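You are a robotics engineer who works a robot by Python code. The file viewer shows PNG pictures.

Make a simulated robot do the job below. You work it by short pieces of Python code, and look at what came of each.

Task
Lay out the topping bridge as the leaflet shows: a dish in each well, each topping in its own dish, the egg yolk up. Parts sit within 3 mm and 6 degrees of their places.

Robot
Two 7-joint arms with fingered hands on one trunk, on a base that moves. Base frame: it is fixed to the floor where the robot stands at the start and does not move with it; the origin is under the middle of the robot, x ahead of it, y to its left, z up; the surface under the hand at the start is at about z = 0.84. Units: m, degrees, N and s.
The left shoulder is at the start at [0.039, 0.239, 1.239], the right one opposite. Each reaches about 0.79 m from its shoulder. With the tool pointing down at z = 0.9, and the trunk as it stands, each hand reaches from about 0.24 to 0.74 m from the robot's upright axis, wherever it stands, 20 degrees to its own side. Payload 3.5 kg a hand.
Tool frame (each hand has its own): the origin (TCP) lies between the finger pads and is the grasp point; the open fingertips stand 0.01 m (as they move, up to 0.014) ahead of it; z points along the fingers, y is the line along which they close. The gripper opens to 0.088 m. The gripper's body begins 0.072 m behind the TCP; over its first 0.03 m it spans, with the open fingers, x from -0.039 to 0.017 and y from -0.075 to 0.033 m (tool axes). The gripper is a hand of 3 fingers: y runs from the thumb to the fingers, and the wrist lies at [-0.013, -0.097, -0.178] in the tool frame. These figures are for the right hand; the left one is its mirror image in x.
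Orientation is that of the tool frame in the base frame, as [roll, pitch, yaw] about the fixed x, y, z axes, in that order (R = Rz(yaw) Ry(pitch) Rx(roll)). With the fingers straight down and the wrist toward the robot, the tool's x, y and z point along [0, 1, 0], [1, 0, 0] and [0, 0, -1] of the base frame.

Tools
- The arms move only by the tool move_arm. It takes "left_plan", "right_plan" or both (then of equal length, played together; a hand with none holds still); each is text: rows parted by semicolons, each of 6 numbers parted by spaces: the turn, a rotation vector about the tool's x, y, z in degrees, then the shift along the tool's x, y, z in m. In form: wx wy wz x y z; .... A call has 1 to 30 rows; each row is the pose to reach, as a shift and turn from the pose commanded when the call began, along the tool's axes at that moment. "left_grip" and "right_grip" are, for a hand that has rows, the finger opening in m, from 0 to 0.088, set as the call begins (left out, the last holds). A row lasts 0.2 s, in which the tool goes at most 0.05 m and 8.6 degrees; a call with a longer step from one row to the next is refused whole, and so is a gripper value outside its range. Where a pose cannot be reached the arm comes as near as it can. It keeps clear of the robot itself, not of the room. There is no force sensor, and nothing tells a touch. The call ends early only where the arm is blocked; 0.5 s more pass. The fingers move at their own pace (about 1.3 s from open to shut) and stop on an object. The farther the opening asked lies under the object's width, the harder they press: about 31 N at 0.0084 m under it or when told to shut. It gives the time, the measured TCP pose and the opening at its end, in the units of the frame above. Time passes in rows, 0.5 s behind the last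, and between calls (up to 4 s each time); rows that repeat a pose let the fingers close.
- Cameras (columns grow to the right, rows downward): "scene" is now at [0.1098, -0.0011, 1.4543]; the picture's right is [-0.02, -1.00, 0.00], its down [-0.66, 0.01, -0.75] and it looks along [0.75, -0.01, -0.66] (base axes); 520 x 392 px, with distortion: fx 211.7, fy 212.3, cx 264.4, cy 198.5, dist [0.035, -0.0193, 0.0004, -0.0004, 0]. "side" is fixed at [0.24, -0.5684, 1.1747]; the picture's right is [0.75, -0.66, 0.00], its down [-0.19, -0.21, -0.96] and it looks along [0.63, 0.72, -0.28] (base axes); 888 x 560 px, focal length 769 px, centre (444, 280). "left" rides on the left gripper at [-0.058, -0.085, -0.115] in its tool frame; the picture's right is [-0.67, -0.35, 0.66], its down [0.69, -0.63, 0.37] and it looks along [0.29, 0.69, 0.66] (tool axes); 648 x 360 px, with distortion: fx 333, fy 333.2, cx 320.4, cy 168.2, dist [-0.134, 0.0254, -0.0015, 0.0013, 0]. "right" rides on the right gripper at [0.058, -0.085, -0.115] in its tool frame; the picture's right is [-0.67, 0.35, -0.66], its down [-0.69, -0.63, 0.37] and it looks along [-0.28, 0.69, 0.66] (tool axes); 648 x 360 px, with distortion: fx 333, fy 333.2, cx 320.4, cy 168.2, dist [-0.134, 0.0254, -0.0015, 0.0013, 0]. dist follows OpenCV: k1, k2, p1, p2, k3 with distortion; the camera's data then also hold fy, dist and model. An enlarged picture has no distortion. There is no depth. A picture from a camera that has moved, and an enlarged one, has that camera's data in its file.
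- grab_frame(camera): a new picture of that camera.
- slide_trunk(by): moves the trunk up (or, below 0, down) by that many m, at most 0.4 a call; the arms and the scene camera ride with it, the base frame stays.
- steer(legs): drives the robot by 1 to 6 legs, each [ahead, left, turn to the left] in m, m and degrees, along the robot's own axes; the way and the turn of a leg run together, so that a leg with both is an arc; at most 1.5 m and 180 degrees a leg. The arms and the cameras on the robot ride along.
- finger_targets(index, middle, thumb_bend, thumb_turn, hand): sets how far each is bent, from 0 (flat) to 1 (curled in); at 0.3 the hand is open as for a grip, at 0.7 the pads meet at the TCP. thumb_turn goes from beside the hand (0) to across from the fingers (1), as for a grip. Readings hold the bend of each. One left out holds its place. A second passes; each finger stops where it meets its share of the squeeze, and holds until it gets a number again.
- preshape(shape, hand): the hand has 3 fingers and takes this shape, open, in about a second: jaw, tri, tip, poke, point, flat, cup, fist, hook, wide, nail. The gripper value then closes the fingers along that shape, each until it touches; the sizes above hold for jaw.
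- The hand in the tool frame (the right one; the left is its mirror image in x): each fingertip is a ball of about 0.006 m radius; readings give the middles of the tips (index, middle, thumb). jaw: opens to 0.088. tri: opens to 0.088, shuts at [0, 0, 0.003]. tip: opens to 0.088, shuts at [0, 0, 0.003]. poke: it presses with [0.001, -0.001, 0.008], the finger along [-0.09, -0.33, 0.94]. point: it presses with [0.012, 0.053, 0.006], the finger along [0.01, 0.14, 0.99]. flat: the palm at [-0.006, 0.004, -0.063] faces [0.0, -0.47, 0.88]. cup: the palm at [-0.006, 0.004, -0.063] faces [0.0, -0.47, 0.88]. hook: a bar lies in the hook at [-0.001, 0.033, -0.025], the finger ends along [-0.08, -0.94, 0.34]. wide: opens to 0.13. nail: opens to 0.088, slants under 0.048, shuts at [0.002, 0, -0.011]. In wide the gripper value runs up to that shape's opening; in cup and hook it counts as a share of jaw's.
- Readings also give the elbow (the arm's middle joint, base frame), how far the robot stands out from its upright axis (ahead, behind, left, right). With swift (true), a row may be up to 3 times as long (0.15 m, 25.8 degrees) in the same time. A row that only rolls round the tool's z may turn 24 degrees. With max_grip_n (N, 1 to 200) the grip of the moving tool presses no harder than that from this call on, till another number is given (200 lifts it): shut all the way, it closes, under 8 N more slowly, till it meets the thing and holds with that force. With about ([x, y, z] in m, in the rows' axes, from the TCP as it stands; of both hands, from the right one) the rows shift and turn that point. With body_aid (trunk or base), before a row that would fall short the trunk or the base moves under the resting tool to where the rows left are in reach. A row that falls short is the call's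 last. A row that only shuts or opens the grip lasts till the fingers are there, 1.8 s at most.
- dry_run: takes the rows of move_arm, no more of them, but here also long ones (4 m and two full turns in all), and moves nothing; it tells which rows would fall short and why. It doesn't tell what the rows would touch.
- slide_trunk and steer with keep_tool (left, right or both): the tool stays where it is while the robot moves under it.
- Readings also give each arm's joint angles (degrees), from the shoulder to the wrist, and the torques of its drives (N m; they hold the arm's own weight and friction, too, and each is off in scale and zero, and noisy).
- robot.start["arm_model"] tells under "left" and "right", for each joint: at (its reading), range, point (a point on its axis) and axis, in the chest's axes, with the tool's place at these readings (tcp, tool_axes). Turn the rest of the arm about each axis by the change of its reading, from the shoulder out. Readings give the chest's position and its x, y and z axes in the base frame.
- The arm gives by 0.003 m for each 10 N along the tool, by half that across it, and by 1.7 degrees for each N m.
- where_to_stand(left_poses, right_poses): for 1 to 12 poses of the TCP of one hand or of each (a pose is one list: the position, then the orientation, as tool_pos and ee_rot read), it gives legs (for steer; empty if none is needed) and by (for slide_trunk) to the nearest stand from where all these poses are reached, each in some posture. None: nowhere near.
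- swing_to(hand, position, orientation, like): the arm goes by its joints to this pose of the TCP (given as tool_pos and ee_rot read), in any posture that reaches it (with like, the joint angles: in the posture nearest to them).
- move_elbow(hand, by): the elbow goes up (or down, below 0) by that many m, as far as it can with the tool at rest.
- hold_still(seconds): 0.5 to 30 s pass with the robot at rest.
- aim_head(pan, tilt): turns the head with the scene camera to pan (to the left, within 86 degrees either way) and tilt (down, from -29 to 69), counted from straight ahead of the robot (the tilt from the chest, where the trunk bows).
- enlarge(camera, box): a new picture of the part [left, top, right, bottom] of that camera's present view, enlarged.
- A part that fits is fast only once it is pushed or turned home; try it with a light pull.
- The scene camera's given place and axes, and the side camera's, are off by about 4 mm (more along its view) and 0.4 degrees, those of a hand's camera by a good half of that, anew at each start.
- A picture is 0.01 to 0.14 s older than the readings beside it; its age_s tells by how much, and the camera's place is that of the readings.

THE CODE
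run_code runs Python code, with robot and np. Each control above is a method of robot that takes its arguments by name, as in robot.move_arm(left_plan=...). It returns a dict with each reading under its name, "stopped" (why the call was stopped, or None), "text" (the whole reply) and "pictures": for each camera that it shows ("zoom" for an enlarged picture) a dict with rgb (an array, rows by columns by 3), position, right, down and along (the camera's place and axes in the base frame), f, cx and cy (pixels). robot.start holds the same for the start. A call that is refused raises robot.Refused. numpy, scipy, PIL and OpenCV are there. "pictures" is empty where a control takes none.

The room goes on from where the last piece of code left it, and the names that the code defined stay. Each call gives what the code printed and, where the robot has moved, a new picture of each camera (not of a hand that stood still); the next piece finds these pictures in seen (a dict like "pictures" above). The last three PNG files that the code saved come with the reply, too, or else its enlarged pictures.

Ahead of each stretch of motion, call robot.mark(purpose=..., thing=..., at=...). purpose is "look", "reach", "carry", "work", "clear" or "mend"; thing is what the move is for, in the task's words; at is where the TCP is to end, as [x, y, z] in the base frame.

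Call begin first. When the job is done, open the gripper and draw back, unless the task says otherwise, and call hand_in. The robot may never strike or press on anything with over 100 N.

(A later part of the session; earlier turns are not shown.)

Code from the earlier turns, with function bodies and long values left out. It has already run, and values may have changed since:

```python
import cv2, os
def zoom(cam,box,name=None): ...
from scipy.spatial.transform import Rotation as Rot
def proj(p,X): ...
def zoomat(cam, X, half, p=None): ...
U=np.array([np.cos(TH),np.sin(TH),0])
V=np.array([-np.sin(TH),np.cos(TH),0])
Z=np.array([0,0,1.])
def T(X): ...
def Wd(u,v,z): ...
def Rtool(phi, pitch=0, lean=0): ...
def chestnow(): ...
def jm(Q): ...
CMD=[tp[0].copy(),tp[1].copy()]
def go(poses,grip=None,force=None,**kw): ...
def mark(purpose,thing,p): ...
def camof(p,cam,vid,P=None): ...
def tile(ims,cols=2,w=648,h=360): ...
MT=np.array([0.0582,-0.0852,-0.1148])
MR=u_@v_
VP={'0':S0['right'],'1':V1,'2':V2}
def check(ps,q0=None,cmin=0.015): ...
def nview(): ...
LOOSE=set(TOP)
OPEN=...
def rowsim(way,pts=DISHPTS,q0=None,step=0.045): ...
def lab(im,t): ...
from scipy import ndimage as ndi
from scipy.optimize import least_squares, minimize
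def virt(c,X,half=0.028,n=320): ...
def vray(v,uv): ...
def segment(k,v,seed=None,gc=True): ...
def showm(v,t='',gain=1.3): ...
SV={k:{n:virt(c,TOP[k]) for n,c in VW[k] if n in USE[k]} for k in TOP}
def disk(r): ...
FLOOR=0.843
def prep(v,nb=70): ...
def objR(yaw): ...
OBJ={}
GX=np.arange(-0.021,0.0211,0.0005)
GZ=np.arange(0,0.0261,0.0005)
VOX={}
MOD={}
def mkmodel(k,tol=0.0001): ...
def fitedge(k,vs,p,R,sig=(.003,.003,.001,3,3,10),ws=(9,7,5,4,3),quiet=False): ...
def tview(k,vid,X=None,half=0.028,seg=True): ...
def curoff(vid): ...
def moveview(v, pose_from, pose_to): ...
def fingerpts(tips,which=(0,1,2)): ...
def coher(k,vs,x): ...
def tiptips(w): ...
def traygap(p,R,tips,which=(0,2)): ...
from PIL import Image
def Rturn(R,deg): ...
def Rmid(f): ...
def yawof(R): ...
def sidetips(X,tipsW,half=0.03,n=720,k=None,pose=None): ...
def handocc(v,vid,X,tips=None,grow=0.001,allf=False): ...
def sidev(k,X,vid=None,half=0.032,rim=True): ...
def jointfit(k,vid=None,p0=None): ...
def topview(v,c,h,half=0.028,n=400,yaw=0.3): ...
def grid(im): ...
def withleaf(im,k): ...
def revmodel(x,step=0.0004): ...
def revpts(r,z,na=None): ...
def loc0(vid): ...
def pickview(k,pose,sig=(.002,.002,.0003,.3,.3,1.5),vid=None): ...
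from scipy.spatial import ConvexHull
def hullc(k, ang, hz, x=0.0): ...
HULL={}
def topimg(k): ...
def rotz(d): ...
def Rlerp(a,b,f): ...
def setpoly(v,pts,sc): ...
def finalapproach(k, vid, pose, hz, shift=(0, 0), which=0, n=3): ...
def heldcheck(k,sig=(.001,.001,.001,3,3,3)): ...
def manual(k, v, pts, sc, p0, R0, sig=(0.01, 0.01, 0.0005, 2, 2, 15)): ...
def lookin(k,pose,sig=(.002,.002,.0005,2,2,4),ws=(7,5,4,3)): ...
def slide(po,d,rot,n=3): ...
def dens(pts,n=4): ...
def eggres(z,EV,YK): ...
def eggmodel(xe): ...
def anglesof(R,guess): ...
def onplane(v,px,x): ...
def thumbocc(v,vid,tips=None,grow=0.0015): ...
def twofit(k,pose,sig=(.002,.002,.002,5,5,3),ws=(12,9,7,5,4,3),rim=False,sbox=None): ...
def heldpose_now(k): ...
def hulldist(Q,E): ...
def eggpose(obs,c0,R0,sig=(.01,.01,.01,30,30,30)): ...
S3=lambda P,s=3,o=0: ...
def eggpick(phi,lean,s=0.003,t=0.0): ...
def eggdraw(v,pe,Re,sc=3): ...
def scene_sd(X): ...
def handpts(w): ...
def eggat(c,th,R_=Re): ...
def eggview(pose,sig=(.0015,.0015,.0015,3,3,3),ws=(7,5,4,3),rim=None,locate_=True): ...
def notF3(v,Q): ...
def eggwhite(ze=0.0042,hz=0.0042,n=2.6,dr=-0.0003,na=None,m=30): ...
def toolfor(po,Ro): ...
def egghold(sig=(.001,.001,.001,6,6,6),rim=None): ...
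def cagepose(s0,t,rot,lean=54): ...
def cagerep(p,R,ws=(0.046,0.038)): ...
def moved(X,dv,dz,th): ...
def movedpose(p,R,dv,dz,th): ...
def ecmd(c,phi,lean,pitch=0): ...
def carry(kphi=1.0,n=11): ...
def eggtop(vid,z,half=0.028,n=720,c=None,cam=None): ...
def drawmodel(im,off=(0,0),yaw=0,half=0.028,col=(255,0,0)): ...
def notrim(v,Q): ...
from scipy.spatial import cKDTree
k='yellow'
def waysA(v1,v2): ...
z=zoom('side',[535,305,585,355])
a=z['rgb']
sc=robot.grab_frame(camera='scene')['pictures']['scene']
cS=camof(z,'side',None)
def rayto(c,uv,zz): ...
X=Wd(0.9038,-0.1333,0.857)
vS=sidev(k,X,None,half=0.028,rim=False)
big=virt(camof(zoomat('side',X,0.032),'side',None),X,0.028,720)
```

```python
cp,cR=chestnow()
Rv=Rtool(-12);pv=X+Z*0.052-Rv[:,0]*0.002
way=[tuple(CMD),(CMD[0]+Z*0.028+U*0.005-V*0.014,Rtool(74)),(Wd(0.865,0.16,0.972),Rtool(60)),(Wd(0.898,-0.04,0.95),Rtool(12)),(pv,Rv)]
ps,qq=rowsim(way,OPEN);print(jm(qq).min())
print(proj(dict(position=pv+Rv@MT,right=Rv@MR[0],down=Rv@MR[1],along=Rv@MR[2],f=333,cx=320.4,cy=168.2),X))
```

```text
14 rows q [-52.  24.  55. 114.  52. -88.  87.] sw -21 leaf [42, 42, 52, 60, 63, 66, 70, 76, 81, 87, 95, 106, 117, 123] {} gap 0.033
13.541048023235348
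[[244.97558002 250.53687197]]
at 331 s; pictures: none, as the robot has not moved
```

```python
if check(ps):
    mark('mend','yellow topping',pv);go(ps,grip=0.056,force=8)
    vid=nview();loc0(vid);vB1=tview(k,vid,X,seg=False);thumbocc(vB1,vid);segment(k,vB1);prep(vB1)
    big=virt(camof(zoomat('right',X,0.032,VP[vid]),'right',vid),X,0.028,720)
    tile([np.clip(255*(big['rgb']/255.)**0.7,0,255).astype(np.uint8),showm(vB1)],2,720,720).save('z1.png')
```

```text
14 rows; pred q [-52.  24.  55. 114.  52. -88.  87.] sw -21 jm 14 {'leaf': 0.042} every row is in reach
t 334.6 stop None | TCP(uvz) [ 0.9035 -0.1355  0.9095] phi -11.7 zax [-0.003  0.001 -1.   ] w 0.0551 | q [-48.9, 21.6, 57.4, 113.6, 51.5, -89.9, 83.5] elb [ 0.58  -0.305  1.072] chest z 1.2381
EXTRA {"right joints allow a turn about the tool's z of": [140.0, -290.0]}
   err mm [ 0.2 -0.2  0.5] deg [ 0.2 -0.  -0.3] swivel -26 leaf 0.126 tips [[0.0004, 0.0345, 0.0029], [-0.0073, -0.0029, -0.0389], [-0.0003, -0.0348, 0.0032]]
view 150 [-0.1 -0.2 -0.2  0.1 -0.2  0.1] n 4 med 0.05 inl 1.0 | true-cmd uvz [-0.8  0.8 -1.3] [ 0.14  0.06 -0.2 ] {}
at 335 s; pictures: scene, right, side, z1.png
```

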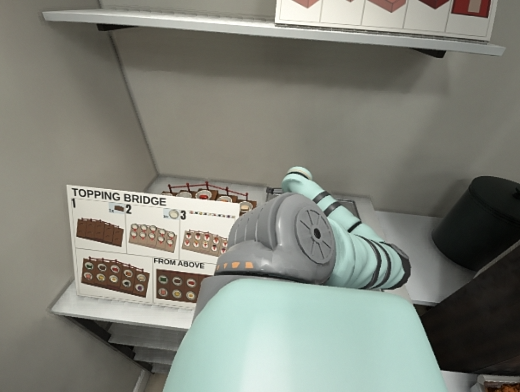

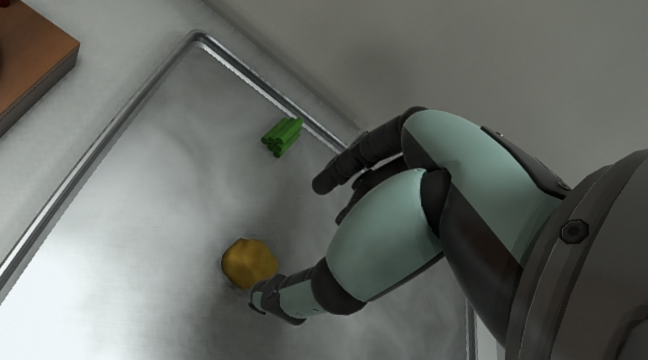

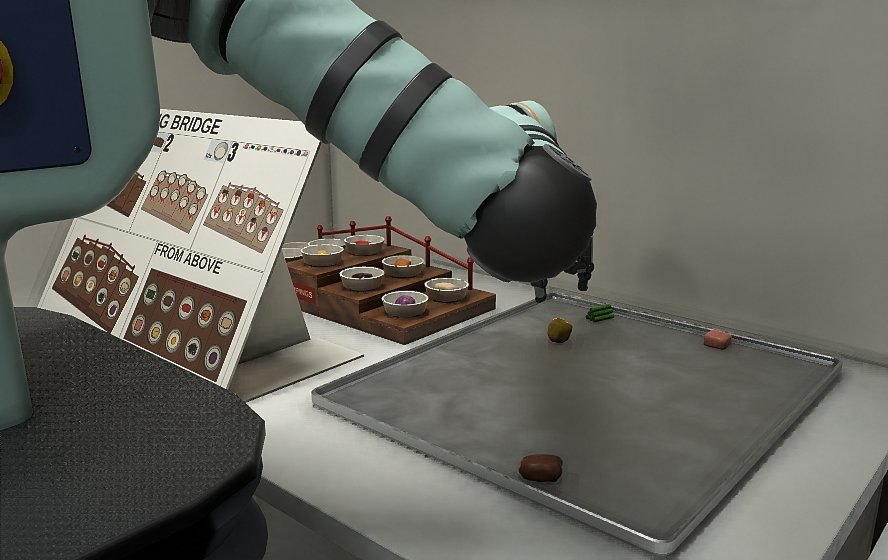

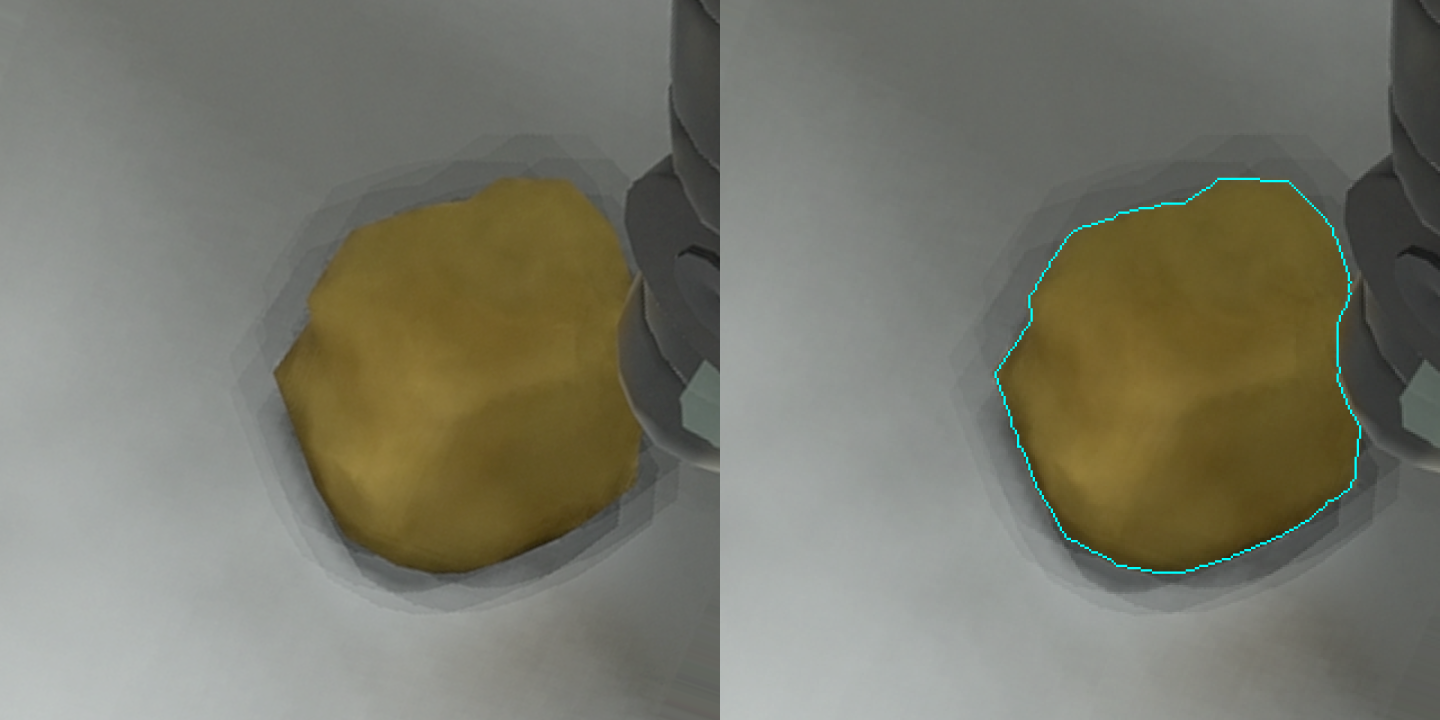

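```python
m=vS['m'].copy();m=cv2.morphologyEx(m.astype(np.uint8),cv2.MORPH_OPEN,disk(3))>0;m[261:]=False;vS['m']=m;prep(vS)
def planes(v,nd=48):
    ys,xs=np.nonzero(v['m']&~ndi.binary_erosion(v['m']));P=np.c_[xs,ys].astype(float);u=ndi.binary_dilation(v.get('u',np.zeros_like(v['m'])),iterations=5);N=[];D=[]
    off=v.get('off',np.zeros(2))
    for a in np.arange(nd)*2*np.pi/nd:
        d=np.array([np.cos(a),np.sin(a)]);j=np.argmax(P@d)
        if u[ys[j],xs[j]]: continue
        q=P[j]+0.5*d;r1=vray(v,q[None])[0];r2=vray(v,(q+np.array([-d[1],d[0]])*10)[None])[0];n=np.cross(r1,r2);n/=np.linalg.norm(n)
        if n@(d[0]*v['right']+d[1]*v['down'])<0:n=-n
        N.append(n);D.append(n@(v['position']-off[0]*v['right']-off[1]*v['down']))
    return np.array(N),np.array(D)
HV=MOD[k][ConvexHull(MOD[k]).vertices]-[0,0,0.0105]
th=np.linspace(0,np.pi,181);phs=np.linspace(-np.pi,np.pi,361);Dg=np.stack([np.sin(th)[:,None]*np.cos(phs),np.sin(th)[:,None]*np.sin(phs),np.cos(th)[:,None]+0*phs],-1)
SUP=(Dg.reshape(-1,3).astype(np.float32)@HV.T.astype(np.float32)).max(1).reshape(181,361)
def sup(n): return SUP[np.round(np.degrees(np.arccos(n[...,2].clip(-1,1)))).astype(int),np.round(np.degrees(np.arctan2(n[...,1],n[...,0]))+180).astype(int)]
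def gsearch(views,nR=300000,seed=0):
    N,D=[np.concatenate(a) for a in zip(*[planes(v) for v in views])];N=np.r_[N,[[0,0,-1.]]*4];D=np.r_[D,[-FLOOR]*4];Pi=np.linalg.pinv(N)
    Rs=Rot.random(nR,random_state=seed).as_matrix();C=[];Ts=[]
    for i in range(0,nR,20000):
        s=sup(np.einsum('mi,rij->rmj',N,Rs[i:i+20000]));t=(D-s)@Pi.T;r=(s+t@N.T-D)*1e3
        C.append(np.where(r<0,4*r**2,np.minimum(r,1.5)**2*0.5).mean(1));Ts.append(t)
    C=np.concatenate(C);Ts=np.concatenate(Ts);o=np.argsort(C);out=[]
    for j in o[:6000]:
        if all(Rot.from_matrix(Rs[j].T@c[1]).magnitude()>0.35 for c in out): out.append((C[j],Rs[j],Ts[j]))
        if len(out)>=24:break
    return out
cands=gsearch([vS,vB1])
for c,R,t in cands: print('%.3f'%c,T(t).round(4),'up',T(R[:,2]).round(2),'a',T(R[:,0]).round(2))
```

```text
0.307 [ 0.897  -0.1379  0.8576] up [ 0.86 -0.5  -0.07] a [-0.5  -0.82 -0.3 ]
0.566 [ 0.8972 -0.1379  0.8575] up [ 0.92 -0.24 -0.32] a [-0.36 -0.84 -0.41]
0.568 [ 0.8964 -0.1388  0.8574] up [-0.04 -0.99 -0.11] a [-0.91 -0.01  0.43]
0.623 [ 0.8951 -0.1379  0.8584] up [-0.64 -0.16  0.76] a [0.66 0.4  0.64]
0.644 [ 0.8955 -0.1372  0.858 ] up [-0.8   0.58  0.15] a [-0.53 -0.59 -0.61]
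0.711 [ 0.8968 -0.1382  0.8577] up [ 0.8  -0.58 -0.12] a [-0.53 -0.61 -0.59]
0.753 [ 0.8955 -0.1383  0.8582] up [-0.46 -0.47  0.75] a [0.66 0.39 0.64]
0.802 [ 0.8964 -0.1379  0.8567] up [ 0.53  0.16 -0.83] a [0.2  0.93 0.31]
0.806 [ 0.8967 -0.1377  0.8578] up [ 0.98 -0.16 -0.06] a [-0.17 -0.96 -0.23]
0.806 [ 0.8973 -0.1379  0.8573] up [ 0.81 -0.46 -0.36] a [-0.52 -0.85 -0.09]
0.850 [ 0.8954 -0.1372  0.8585] up [-0.81  0.43  0.39] a [-0.58 -0.7  -0.42]
0.852 [ 0.8966 -0.1387  0.8571] up [-0.18 -0.97 -0.17] a [-0.7   0.    0.71]
0.892 [ 0.8949 -0.1373  0.8581] up [-0.95  0.31  0.04] a [-0.29 -0.81 -0.52]
0.934 [ 0.8972 -0.1383  0.8574] up [ 0.75 -0.47 -0.46] a [-0.65 -0.63 -0.43]
0.943 [ 0.8963 -0.1378  0.8564] up [ 0.39  0.19 -0.9 ] a [0.48 0.79 0.38]
0.966 [ 0.8952 -0.1385  0.8583] up [-0.55 -0.39  0.74] a [0.4  0.65 0.64]
0.974 [ 0.8955 -0.1383  0.8584] up [-0.41 -0.59  0.7 ] a [0.81 0.12 0.58]
1.000 [ 0.8967 -0.1379  0.8578] up [ 0.94 -0.33  0.08] a [-0.24 -0.81 -0.53]
1.011 [ 0.8972 -0.1372  0.857 ] up [ 0.86  0.22 -0.47] a [ 0.03 -0.93 -0.38]
1.051 [ 0.8968 -0.1378  0.857 ] up [ 0.67  0.23 -0.7 ] a [-0.09  0.97  0.23]
1.072 [ 0.8971 -0.1377  0.8572] up [ 0.91 -0.1  -0.4 ] a [-0.18 -0.97 -0.16]
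1.075 [ 0.8956 -0.1374  0.8585] up [-0.72  0.51  0.47] a [-0.68 -0.4  -0.61]
1.076 [ 0.8952 -0.138   0.8585] up [-0.61 -0.25  0.75] a [0.76 0.06 0.65]
1.092 [ 0.895  -0.1373  0.8583] up [-0.91  0.16  0.38] a [-0.3  -0.89 -0.35]
at 335 s; pictures: none, as the robot has not moved
```

```python
poseA=(np.r_[OBJ[k][:2],FLOOR],objR(OBJ[k][2]));AV=list(SV[k].values())
def cohB(z,R0,t0,vB,full=False):
    Rb=Rot.from_rotvec(z[3:6]).as_matrix()@R0;pb=t0+z[:3]-Rb@np.array([0,0,0.0105])
    vs=AV+[moveview(v,(pb,Rb),poseA) for v in vB];x=np.r_[OBJ[k],z[6:]]
    return (pb,Rb) if full else coher(k,vs,x)
def refB(R0,t0,vB):
    sc=np.r_[[.001]*3,[0.05]*3,[.001]*2*len(vB)]
    f=least_squares(lambda z:cohB((z-10)*sc,R0,t0,vB),np.full(len(sc),10.),diff_step=0.012,loss='soft_l1',max_nfev=15);z=(f.x-10)*sc
    return f.cost,cohB(z,R0,t0,vB,True),z
RB=[]
for c,R,t in cands[:8]:
    cst,(pb,Rb),z=refB(R,t,[vS,vB1]);RB.append((cst,pb,Rb,z));print('%.1f'%cst,T(pb+Rb[:,2]*0.0105).round(4),'up',T(Rb[:,2]).round(2),'a',T(Rb[:,0]).round(2),(z[6:]*1e3).round(1),'low %.1f'%(((pb+MOD[k]@Rb.T)[:,2].min()-FLOOR)*1e3))
```

```text
5.4 [ 0.8968 -0.1381  0.8572] up [ 0.88 -0.44 -0.18] a [-0.47 -0.83 -0.3 ] [-0.2 -0.1 -0.1 -0.2] low 0.1
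5.3 [ 0.8966 -0.138   0.8574] up [ 0.92 -0.34 -0.22] a [-0.4  -0.85 -0.36] [-0.1  0.1 -0.2 -0.3] low 0.3
13.8 [ 0.8963 -0.139   0.8569] up [ 0.05 -0.99 -0.16] a [-0.91 -0.11  0.4 ] [-0.6 -0.3 -0.1 -0.3] low -0.8
11.7 [ 0.8947 -0.1382  0.8584] up [-0.69 -0.28  0.67] a [0.68 0.07 0.73] [-0.3  0.  -0.1 -0.4] low 0.1
9.0 [ 0.8949 -0.1371  0.8579] up [-0.77  0.58  0.25] a [-0.59 -0.51 -0.63] [-0.3 -0.1 -0.1 -0.3] low -0.9
8.0 [ 0.8968 -0.1386  0.8577] up [ 0.81 -0.58 -0.14] a [-0.56 -0.65 -0.51] [-0.5  0.2 -0.1 -0.2] low -0.1
16.1 [ 0.8956 -0.1377  0.8579] up [-0.36 -0.64  0.68] a [0.74 0.24 0.63] [-0.  -0.1 -0.  -0.5] low -1.1
17.6 [ 0.8964 -0.1381  0.8568] up [ 0.55  0.21 -0.81] a [0.18 0.92 0.35] [-0.1 -0.  -0.1 -0.3] low -0.4
at 335 s; pictures: none, as the robot has not moved
```

```python
cst,pB,RBm,zB=RB[1]
def addB(name,v,pose,off):
    w=moveview(v,pose,poseA);w['off']=np.array(off);SV[k][name]=w;OBJ[k]=np.r_[OBJ[k],off]
SVA=dict(SV[k]);OBJA=OBJ[k].copy();MODA=MOD[k].copy()
addB('Bside',vS,(pB,RBm),zB[6:8]);addB('B150',vB1,(pB,RBm),zB[8:10]);mkmodel(k);HULL.clear()
I=np.argwhere(VOX[k]);com=np.c_[GX[I[:,0]],GX[I[:,1]],GZ[I[:,2]]].mean(0);print('com',(com*1e3).round(1),len(I)*0.125,'mm3')
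Xw=pB+MOD[k]@RBm.T;cw=pB+RBm@com;up=RBm[:,2];dh=-up*[1,1,0];dh/=np.linalg.norm(dh);ax=np.cross(Z,dh)
def plot2(P,c,sc=18,n=720,extra=()):
    im=np.full((n,n,3),255,np.uint8)
    for g in range(-20,21,5):
        cv2.line(im,(int(n/2+g*sc),0),(int(n/2+g*sc),n),(225,225,225),1);cv2.line(im,(0,int(n/2+g*sc)),(n,int(n/2+g*sc)),(225,225,225),1)
    for q,cc in zip(P,c): cv2.circle(im,(int(n/2+q[0]*sc),int(n/2-q[1]*sc)),3,tuple(int(a) for a in cc),-1)
    for q in extra: cv2.circle(im,(int(n/2+q[0]*sc),int(n/2-q[1]*sc)),6,(0,0,0),-1)
    return im
jet=lambda f:cv2.applyColorMap((np.clip(f,0,1)*255).astype(np.uint8)[:,None],cv2.COLORMAP_JET)[:,0,::-1]
d=(Xw-cw)*1e3;o=np.argsort(-d@ax);i1=plot2(np.c_[d@dh,d[:,2]][o],jet((d@ax)[o]/30+.5),extra=[(0,0)])
o=np.argsort(d[:,2]);i2=plot2(np.c_[d@dh,d@ax][o],jet(d[o,2]/30+.5),extra=[(0,0)])
o=np.argsort(-d[:,2]);i3=plot2(np.c_[d@dh,d@ax][o],jet((d[o,2]-d[:,2].min())/6),extra=[(0,0)])
tile([i1,i2,i3,topimg(k)],2,720,720).save('z1.png');print('com height',(cw[2]-FLOOR)*1e3,T(cw),T(dh))
```

```text
com [ 0.  -0.1  9.8] 11104.25 mm3
com height 14.645485873951646 [ 0.8960162  -0.13785613  0.85764549] [-0.93825974  0.34593157  0.        ]
at 335 s; pictures: z1.png
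```

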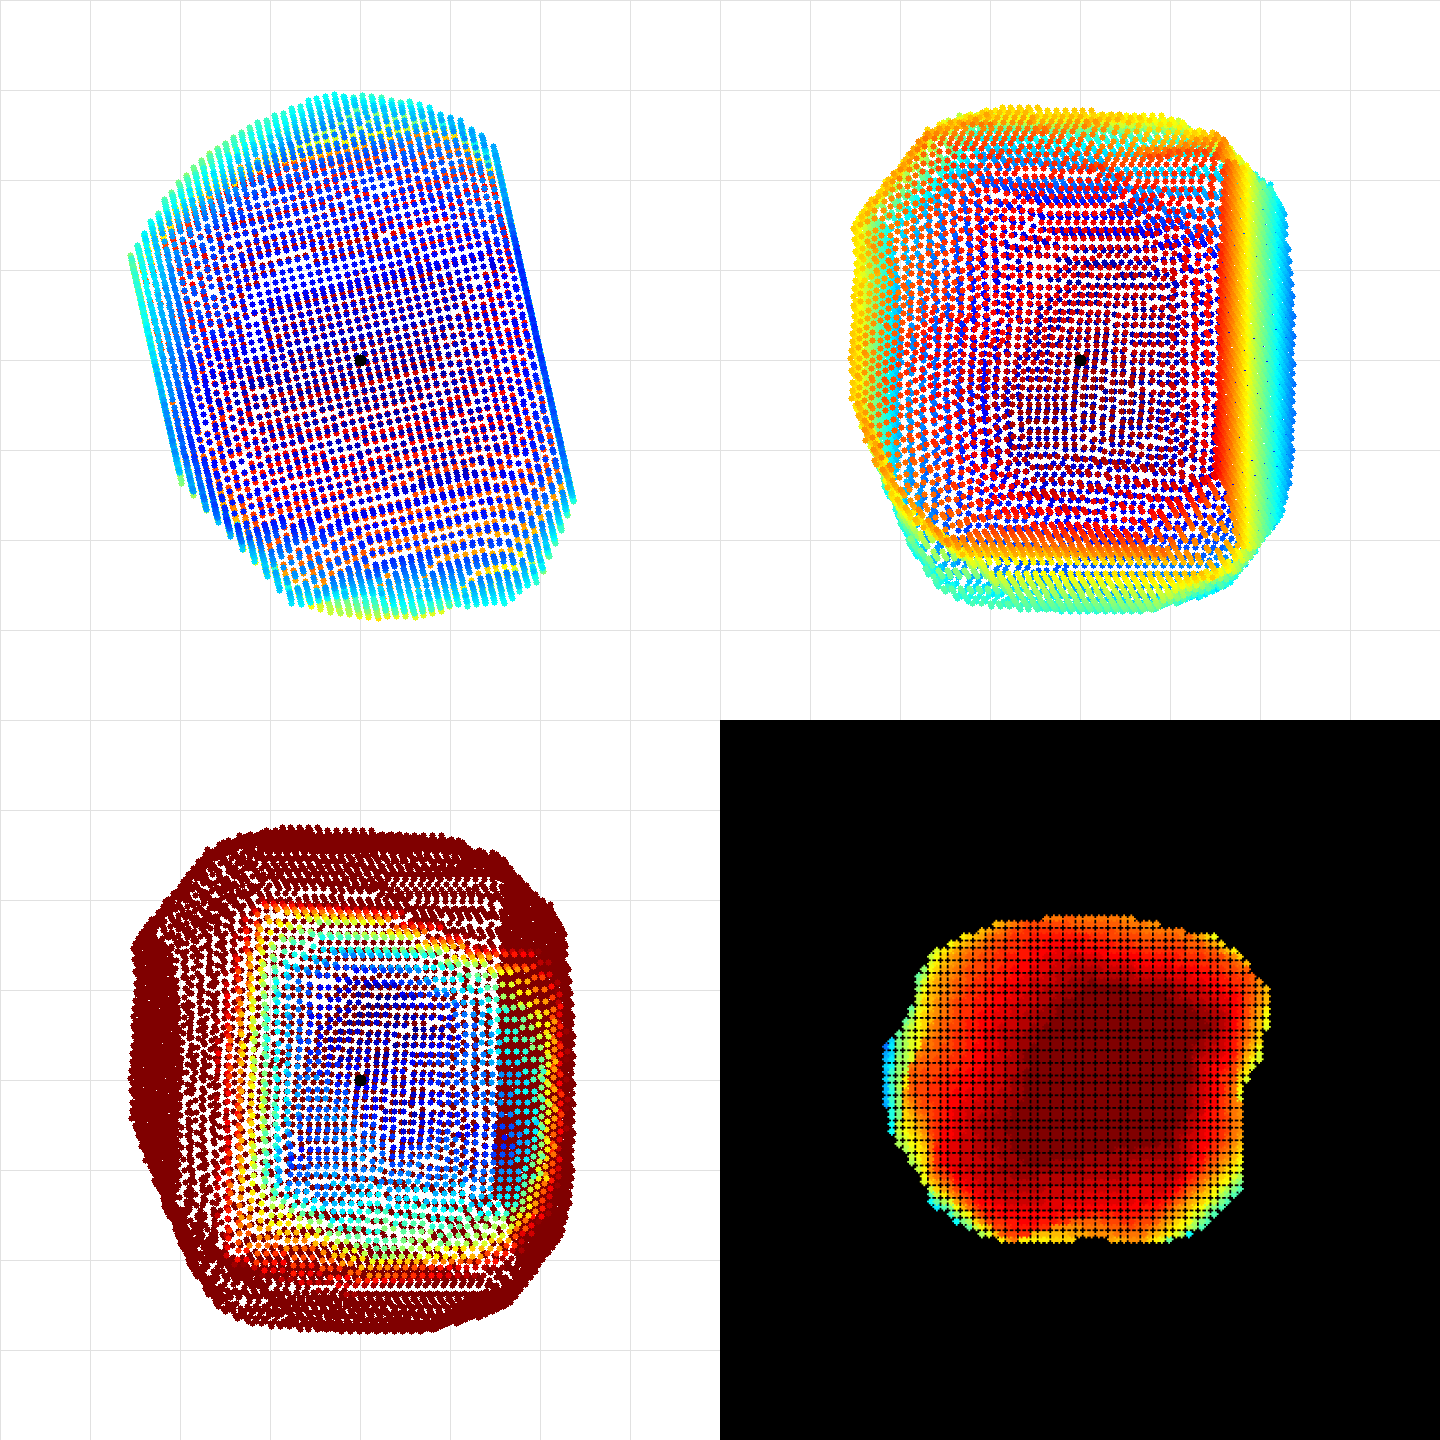

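```python
off=curoff(vid);piv=cw+dh*0.008;piv[2]=FLOOR;Rp=Rtool(-19);tI=np.array([0.0,0.0345,0.003])
def ball(x,z): return (piv+dh*x*1e-3+Z*z*1e-3-Rp@tI-off,Rp)
print(T(CMD[0]),T(ball(-31,30)[0]))
b1=ball(-31,42);ps=[((CMD[0]+b1[0])/2+Z*0.004,Rtool(-15.5)),b1,ball(-31,25),ball(-30.5,17.5),ball(-26.3,17.3),ball(-21,22.3),ball(-14.2,26.3),ball(-6.5,28.6),ball(1.6,29.2),ball(4,30),ball(0,40)]
F0=fingerpts(np.array([tI]),(0,))[0];kd=cKDTree(Xw)
print([round(kd.query(p_+off+F0@R_.T)[0].min()*1e3,1) for p_,R_ in ps[:5]])
if check(ps):
    mark('mend','yellow topping',ps[-2][0]);go(ps)
    vid=nview();loc0(vid);X2=piv+dh*0.018+Z*0.010
    tile([np.clip(255*(virt(camof(zoomat('side',X2,0.045),'side',None),X2,0.04,720)['rgb']/255.)**0.7,0,255).astype(np.uint8),np.clip(255*(virt(camof(zoomat('right',X2,0.045,VP[vid]),'right',vid),X2,0.04,720)['rgb']/255.)**0.7,0,255).astype(np.uint8)],2,720,720).save('z1.png')
```

```text
[ 0.90338418 -0.1352563   0.909     ] [ 0.88574742 -0.135427    0.87727445]
[np.float64(32.1), np.float64(15.8), np.float64(5.5), np.float64(4.5), np.float64(0.4)]
11 rows; pred q [-45.  14.  53. 122.  44. -99.  95.] sw -31 jm 19 {'table': 0.02} every row is in reach
t 337.9 stop None | TCP(uvz) [ 0.8572 -0.125   0.886 ] phi -18.8 zax [-0.005  0.002 -1.   ] w 0.0551 | q [-45.4, 13.8, 53.8, 121.1, 44.9, -98.5, 94.1] elb [ 0.544 -0.294  1.043] chest z 1.2381
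EXTRA {"right joints allow a turn about the tool's z of": [150.0, -300.0]}
   err mm [ 0.6 -0.3 -1.3] deg [ 0.3 -0.  -0.2] swivel -31 leaf 0.087 tips [[0.0004, 0.0345, 0.0029], [-0.0073, -0.0029, -0.0389], [-0.0003, -0.0348, 0.0032]]
view 151 no bridge in view; true-cmd [ 0.  -0.2 -0.7]
at 338 s; pictures: scene, right, side, z1.png
```

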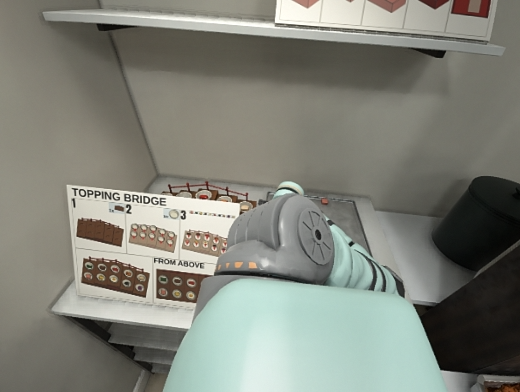

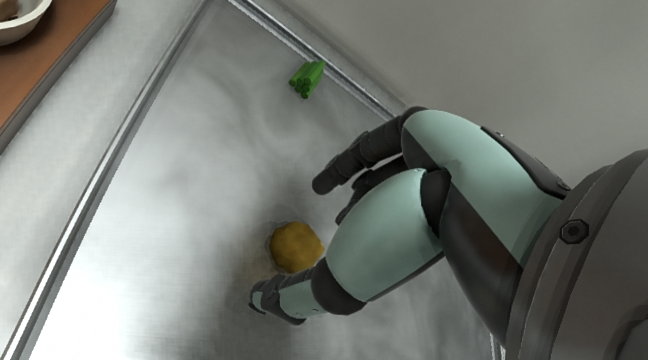

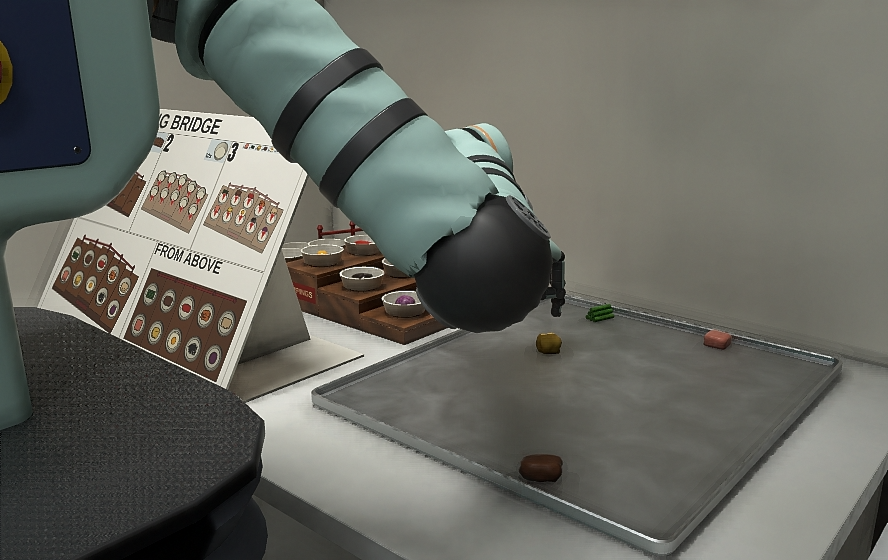

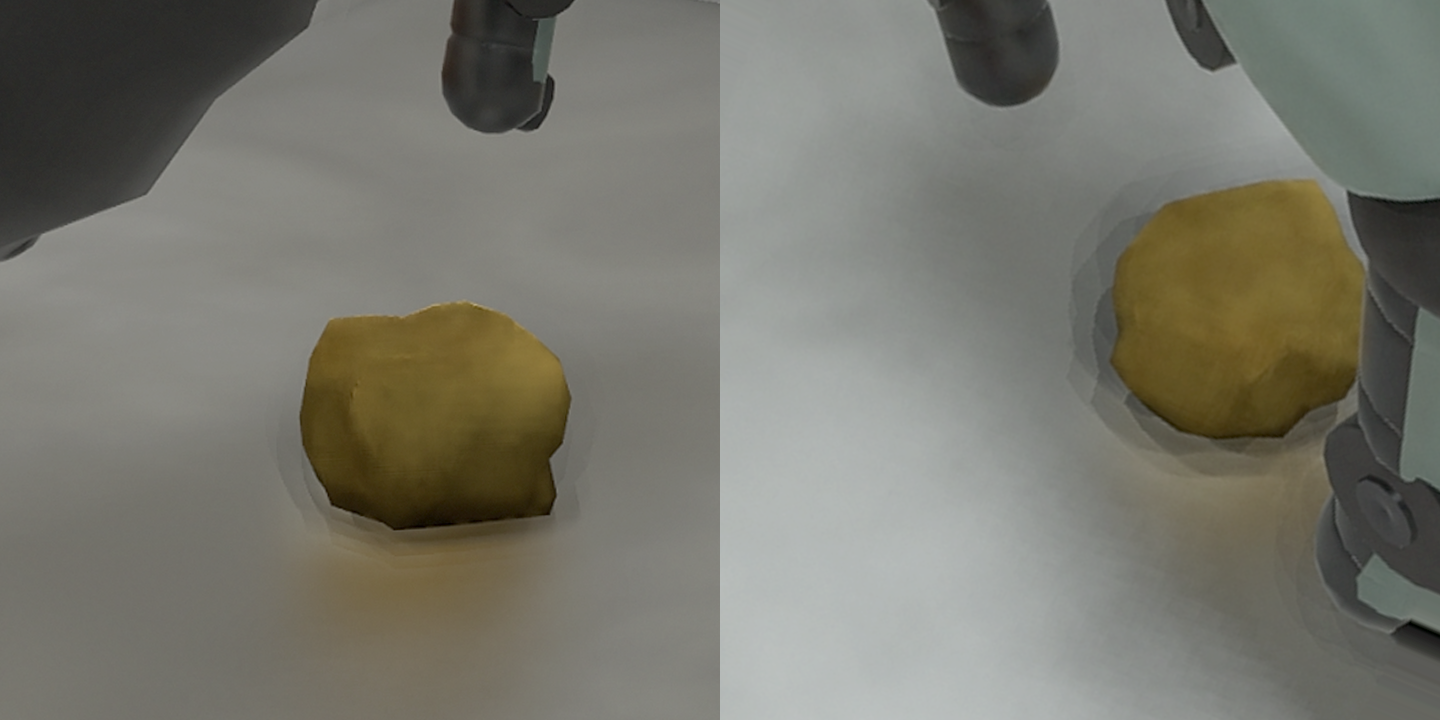

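```python
cS=camof(zoomat('side',X2,0.045),'side',None);vv=virt(cS,X2,0.04,720)
r_=vray(vv,np.array([[435.,415.]]))[0];X3=vv['position']+r_*(FLOOR+0.0105-vv['position'][2])/r_[2];print(T(X3))
vC1=sidev(k,X3,None,half=0.028,rim=False);segment(k,vC1);vC2=tview(k,vid,X3,seg=False);thumbocc(vC2,vid);segment(k,vC2)
tile([showm(vC1),showm(vC2)],2,640,640).save('z1.png')
prep(vC1);prep(vC2)
HV=MODA[ConvexHull(MODA).vertices]-[0,0,0.0105];SUP=(Dg.reshape(-1,3).astype(np.float32)@HV.T.astype(np.float32)).max(1).reshape(181,361)
cands=gsearch([vC1,vC2])
for c,R,t in cands[:10]: print('%.3f'%c,T(t).round(4),'up',T(R[:,2]).round(2),'a',T(R[:,0]).round(2),'yaw %.0f'%yawof(R))
```

```text
[ 0.86066079 -0.14590381  0.8535    ]
1.885 [ 0.8606 -0.1449  0.8523] up [-0.96  0.27 -0.01] a [-0.27 -0.96 -0.09] yaw -106
1.948 [ 0.8626 -0.1452  0.852 ] up [ 1.   -0.03 -0.01] a [-0.03 -0.97  0.24] yaw -92
2.161 [ 0.8622 -0.1447  0.8512] up [ 0.24  0.5  -0.84] a [-0.85  0.52  0.07] yaw 148
2.376 [ 0.8622 -0.1458  0.8518] up [ 0.46 -0.18 -0.87] a [-0.19  0.94 -0.3 ] yaw 102
2.425 [ 0.8619 -0.1446  0.8513] up [ 0.04  0.69 -0.72] a [-0.96  0.23  0.17] yaw 167
2.490 [ 0.8611 -0.146   0.8532] up [-0.41 -0.07  0.91] a [0.09 0.99 0.12] yaw 85
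2.552 [ 0.8622 -0.1458  0.8526] up [-0.07 -0.69  0.72] a [-0.73  0.52  0.43] yaw 145
2.664 [ 0.8628 -0.1456  0.8519] up [ 0.95 -0.26 -0.15] a [-0.26 -0.97  0.04] yaw -105
2.812 [ 0.8603 -0.1453  0.8525] up [-0.97  0.11  0.22] a [-0.18 -0.93 -0.32] yaw -101
2.824 [ 0.8608 -0.1451  0.8526] up [-0.91  0.42 -0.03] a [-0.37 -0.84 -0.4 ] yaw -114
at 338 s; pictures: z1.png
```

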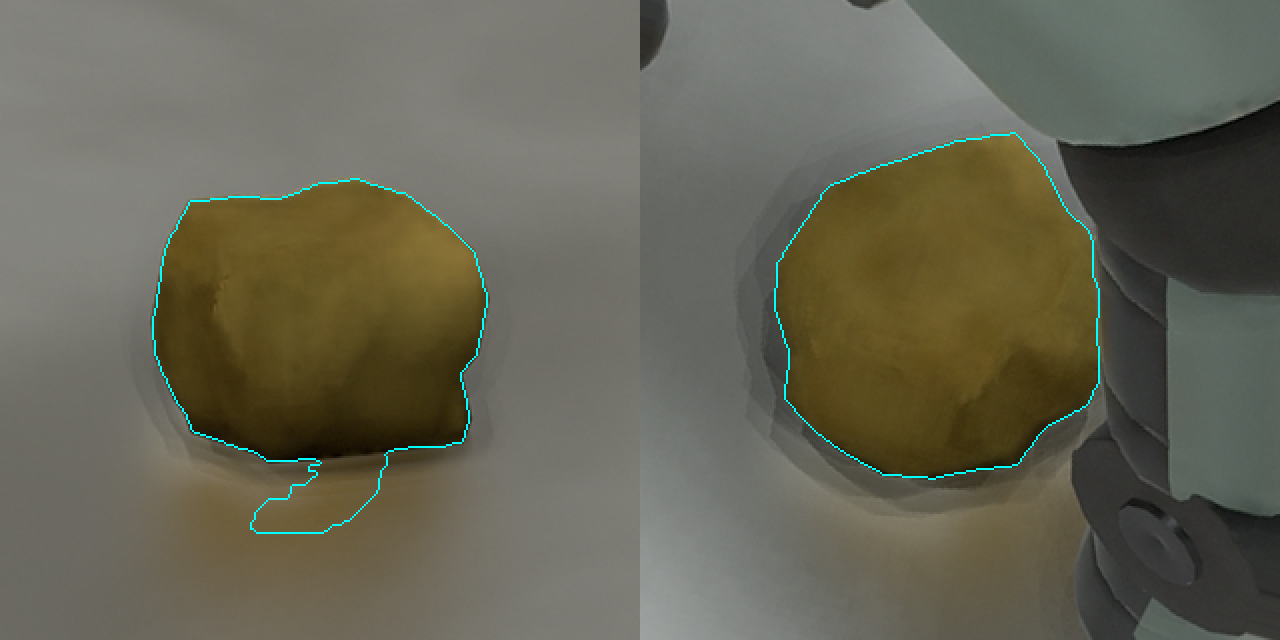

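```python
yy,xx=np.mgrid[:320,:320];m=vC1['m']&(yy<=np.interp(xx,[133,160,194,232],[230.3,228.5,225.5,221]));m=cv2.morphologyEx(m.astype(np.uint8),cv2.MORPH_OPEN,disk(2))>0;vC1['m']=m;prep(vC1)
cands=gsearch([vC1,vC2])
for c,R,t in cands[:6]: print('%.3f'%c,T(t).round(4),'up',T(R[:,2]).round(2),'a',T(R[:,0]).round(2),'yaw %.0f'%yawof(R))
SVB=dict(SV[k]);OBJB=OBJ[k].copy();SV[k]=dict(SVA);OBJ[k]=OBJA.copy();RC=[]
for c,R,t in cands[:4]:
    cst,(pb,Rb),z=refB(R,t,[vC1,vC2]);RC.append((cst,pb,Rb,z));print('%.1f'%cst,T(pb).round(4),'up',T(Rb[:,2]).round(2),'yaw %.1f'%yawof(Rb),(z[6:]*1e3).round(1))
```

```text
0.468 [ 0.8629 -0.1451  0.8538] up [ 0.03 -0.01  1.  ] a [-0.9  -0.44  0.02] yaw -154
0.487 [ 0.8623 -0.1454  0.8521] up [ 0.03 -0.2  -0.98] a [-1.   -0.05 -0.02] yaw -177
0.506 [ 0.8629 -0.1456  0.8536] up [0.02 0.05 1.  ] a [-1.   -0.05  0.02] yaw -177
0.542 [ 0.8629 -0.1445  0.8527] up [ 0.6   0.47 -0.64] a [-0.56 -0.32 -0.76] yaw -151
0.645 [ 0.8624 -0.1445  0.8526] up [ 0.34  0.46 -0.82] a [-0.58 -0.58 -0.57] yaw -135
0.679 [ 0.8624 -0.1458  0.8536] up [ 0.82 -0.51 -0.24] a [-0.24  0.06 -0.97] yaw 166
27.4 [ 0.8613 -0.1454  0.8431] up [0.18 0.03 0.98] yaw -150.9 [-0.6  0.   0.2 -0.9]
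11.4 [ 0.863  -0.1435  0.8621] up [-0.07 -0.19 -0.98] yaw -167.7 [-0.3  0.2 -0.2 -0.7]
28.6 [ 0.8616 -0.1456  0.8428] up [ 0.12 -0.01  0.99] yaw -175.0 [-0.5  0.1  0.1 -1. ]
21.6 [ 0.8563 -0.1505  0.8575] up [ 0.66  0.57 -0.48] yaw -156.1 [-0.3  0.5 -0.3 -0.5]
at 338 s; pictures: none, as the robot has not moved
```

```python
def enh(v,m=None,n=480):
    im=v['rgb'].astype(np.float32);m=v['m'] if m is None else m;me=ndi.binary_erosion(m,iterations=3)
    l=np.log(im.sum(2)+10);mf=me.astype(np.float32);bl=cv2.GaussianBlur(l*mf,(0,0),25)/(cv2.GaussianBlur(mf,(0,0),25)+1e-4);l=cv2.GaussianBlur(l,(0,0),1.0)-0.75*bl;l=(l-np.median(l[me]))/(np.percentile(l[me],95)-np.percentile(l[me],8))
    g=cv2.GaussianBlur(im,(0,0),2.5);h=(g[...,0]-g[...,1])/(g[...,0]+g[...,1]+1);h=(h-np.median(h[me]))/(4*h[me].std())
    a=np.clip(0.55+l*0.7,0,1)*m;b=np.clip(0.5+h,0,1)*m
    return [cv2.resize((np.dstack([x]*3)*255).astype(np.uint8)[40:280,40:280],(n,n),interpolation=cv2.INTER_CUBIC) for x in(a,b)]
vs_=[SVA['side'],SVA['61'],SVA['93'],SVA['39z'],vS,vB1,vC1,vC2];nm=['A side','A 61','A 93','A 39z','B side','B hand','C side','C hand']
E=[enh(v) for v in vs_]
tile([lab(e[0],n) for e,n in zip(E,nm)],4,400,400).save('z1.png');tile([lab(e[1],n) for e,n in zip(E,nm)],4,400,400).save('z2.png')
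```

```text
at 338 s; pictures: z1.png, z2.png
```

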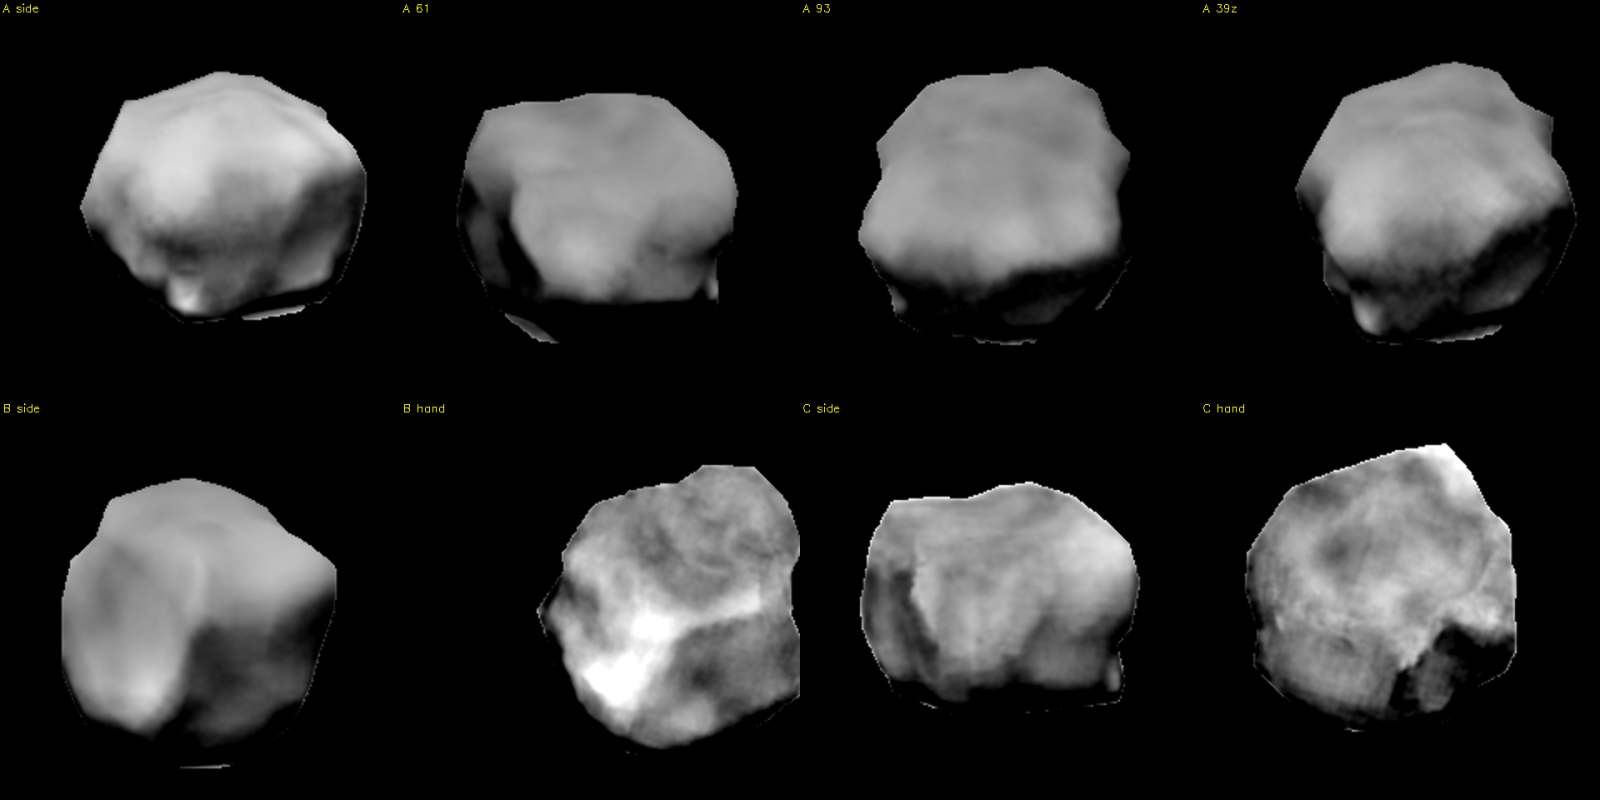

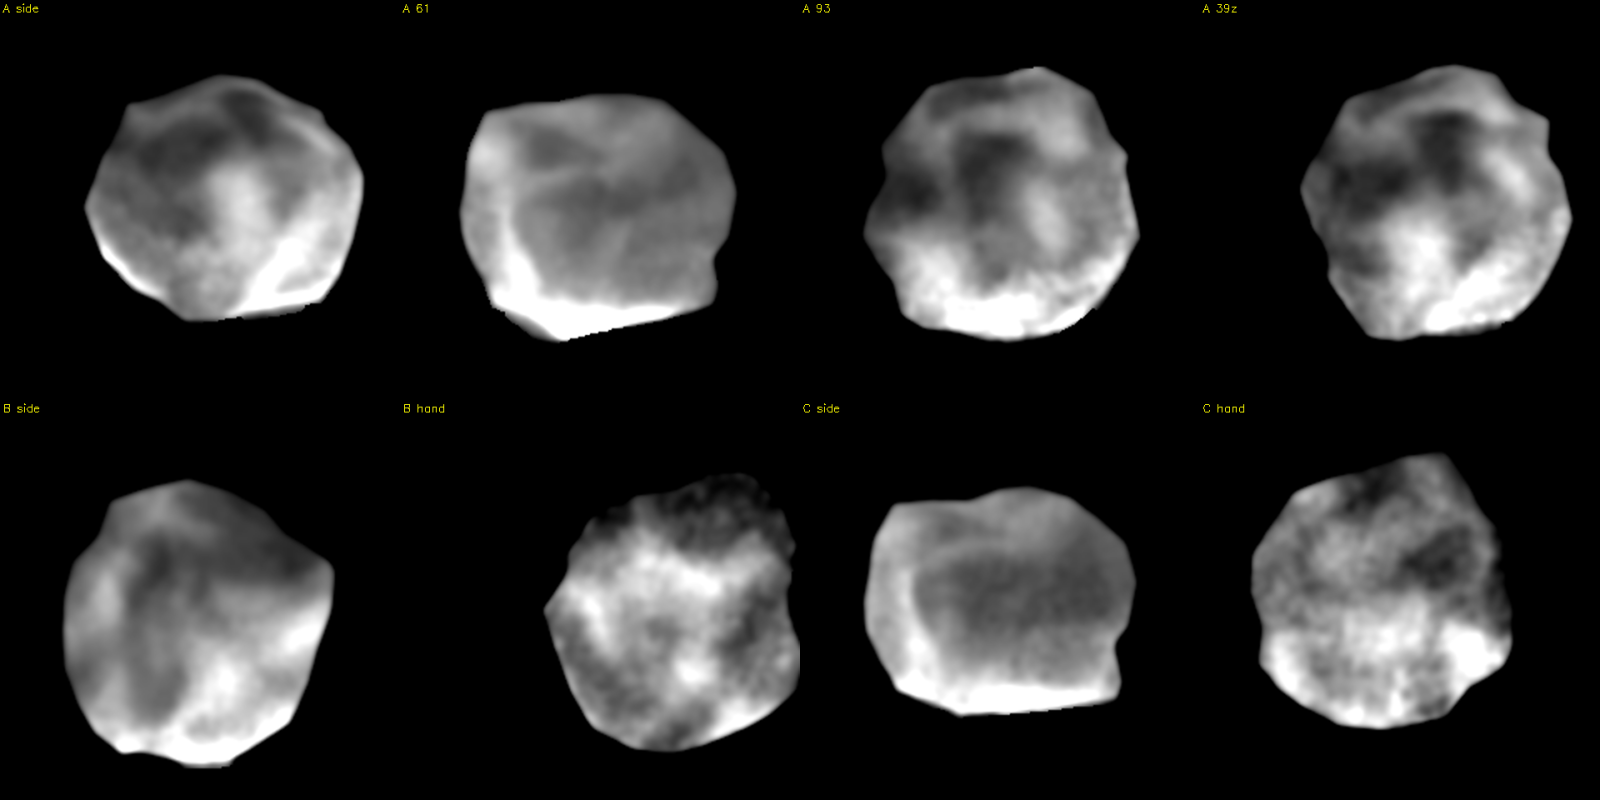

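```python
for y in (-35,-21,-8):
    cst,(pb,Rb),z=refB(objR(y),np.r_[X3[:2],FLOOR+0.0105]+U*0.002,[vC1,vC2]);print(y,'%.1f'%cst,T(pb).round(4),'up',T(Rb[:,2]).round(2),'yaw %.1f'%yawof(Rb),(z[6:]*1e3).round(1))
    cst,(pb,Rb),z=refB(objR(y),np.r_[X3[:2],FLOOR+0.0105]+U*0.002,[vC1]);print('   side only %.1f'%cst,T(pb).round(4),'up',T(Rb[:,2]).round(2),'yaw %.1f'%yawof(Rb),(z[6:]*1e3).round(1))
MOD[k]=MODA
p_,R_,ims=fitedge(k,[vC1,vC2],np.r_[X3[:2],FLOOR]+U*0.002,objR(-21),sig=(.003,.003,.0003,.3,.3,10));print(T(p_),yawof(R_))
tile(ims,2,640,640).save('z1.png')
```

```text
-35 5.9 [ 0.8615 -0.1457  0.8438] up [0.04 0.03 1.  ] yaw -26.9 [-0.5  0.2 -0.2 -0.6]
   side only 5.1 [ 0.8614 -0.1452  0.8432] up [0.1  0.05 0.99] yaw -25.9 [-0.   0.1]
-21 5.9 [ 0.8616 -0.1455  0.8439] up [0.02 0.02 1.  ] yaw -25.2 [-0.4  0.3 -0.1 -0.6]
   side only 5.1 [ 0.861  -0.1453  0.8434] up [0.07 0.03 1.  ] yaw -25.5 [-0. -0.]
-8 5.9 [ 0.8616 -0.1455  0.8439] up [0.03 0.01 1.  ] yaw -25.6 [-0.4  0.3 -0.1 -0.6]
   side only 5.1 [ 0.8622 -0.1446  0.8431] up [0.05 0.02 1.  ] yaw -24.7 [-0.1  0. ]
  edge fit yellow d(uvz) mm [-0.8  0.9  0.4] rot [-0.   0.  -4.4] | n 373 med 0.31 mean 0.04 sd [0.2 0.1 0.1] [0.3 0.3 1.4]
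[ 0.86181122 -0.14501124  0.8433915 ] -25.41374858828587
at 338 s; pictures: z1.png
```

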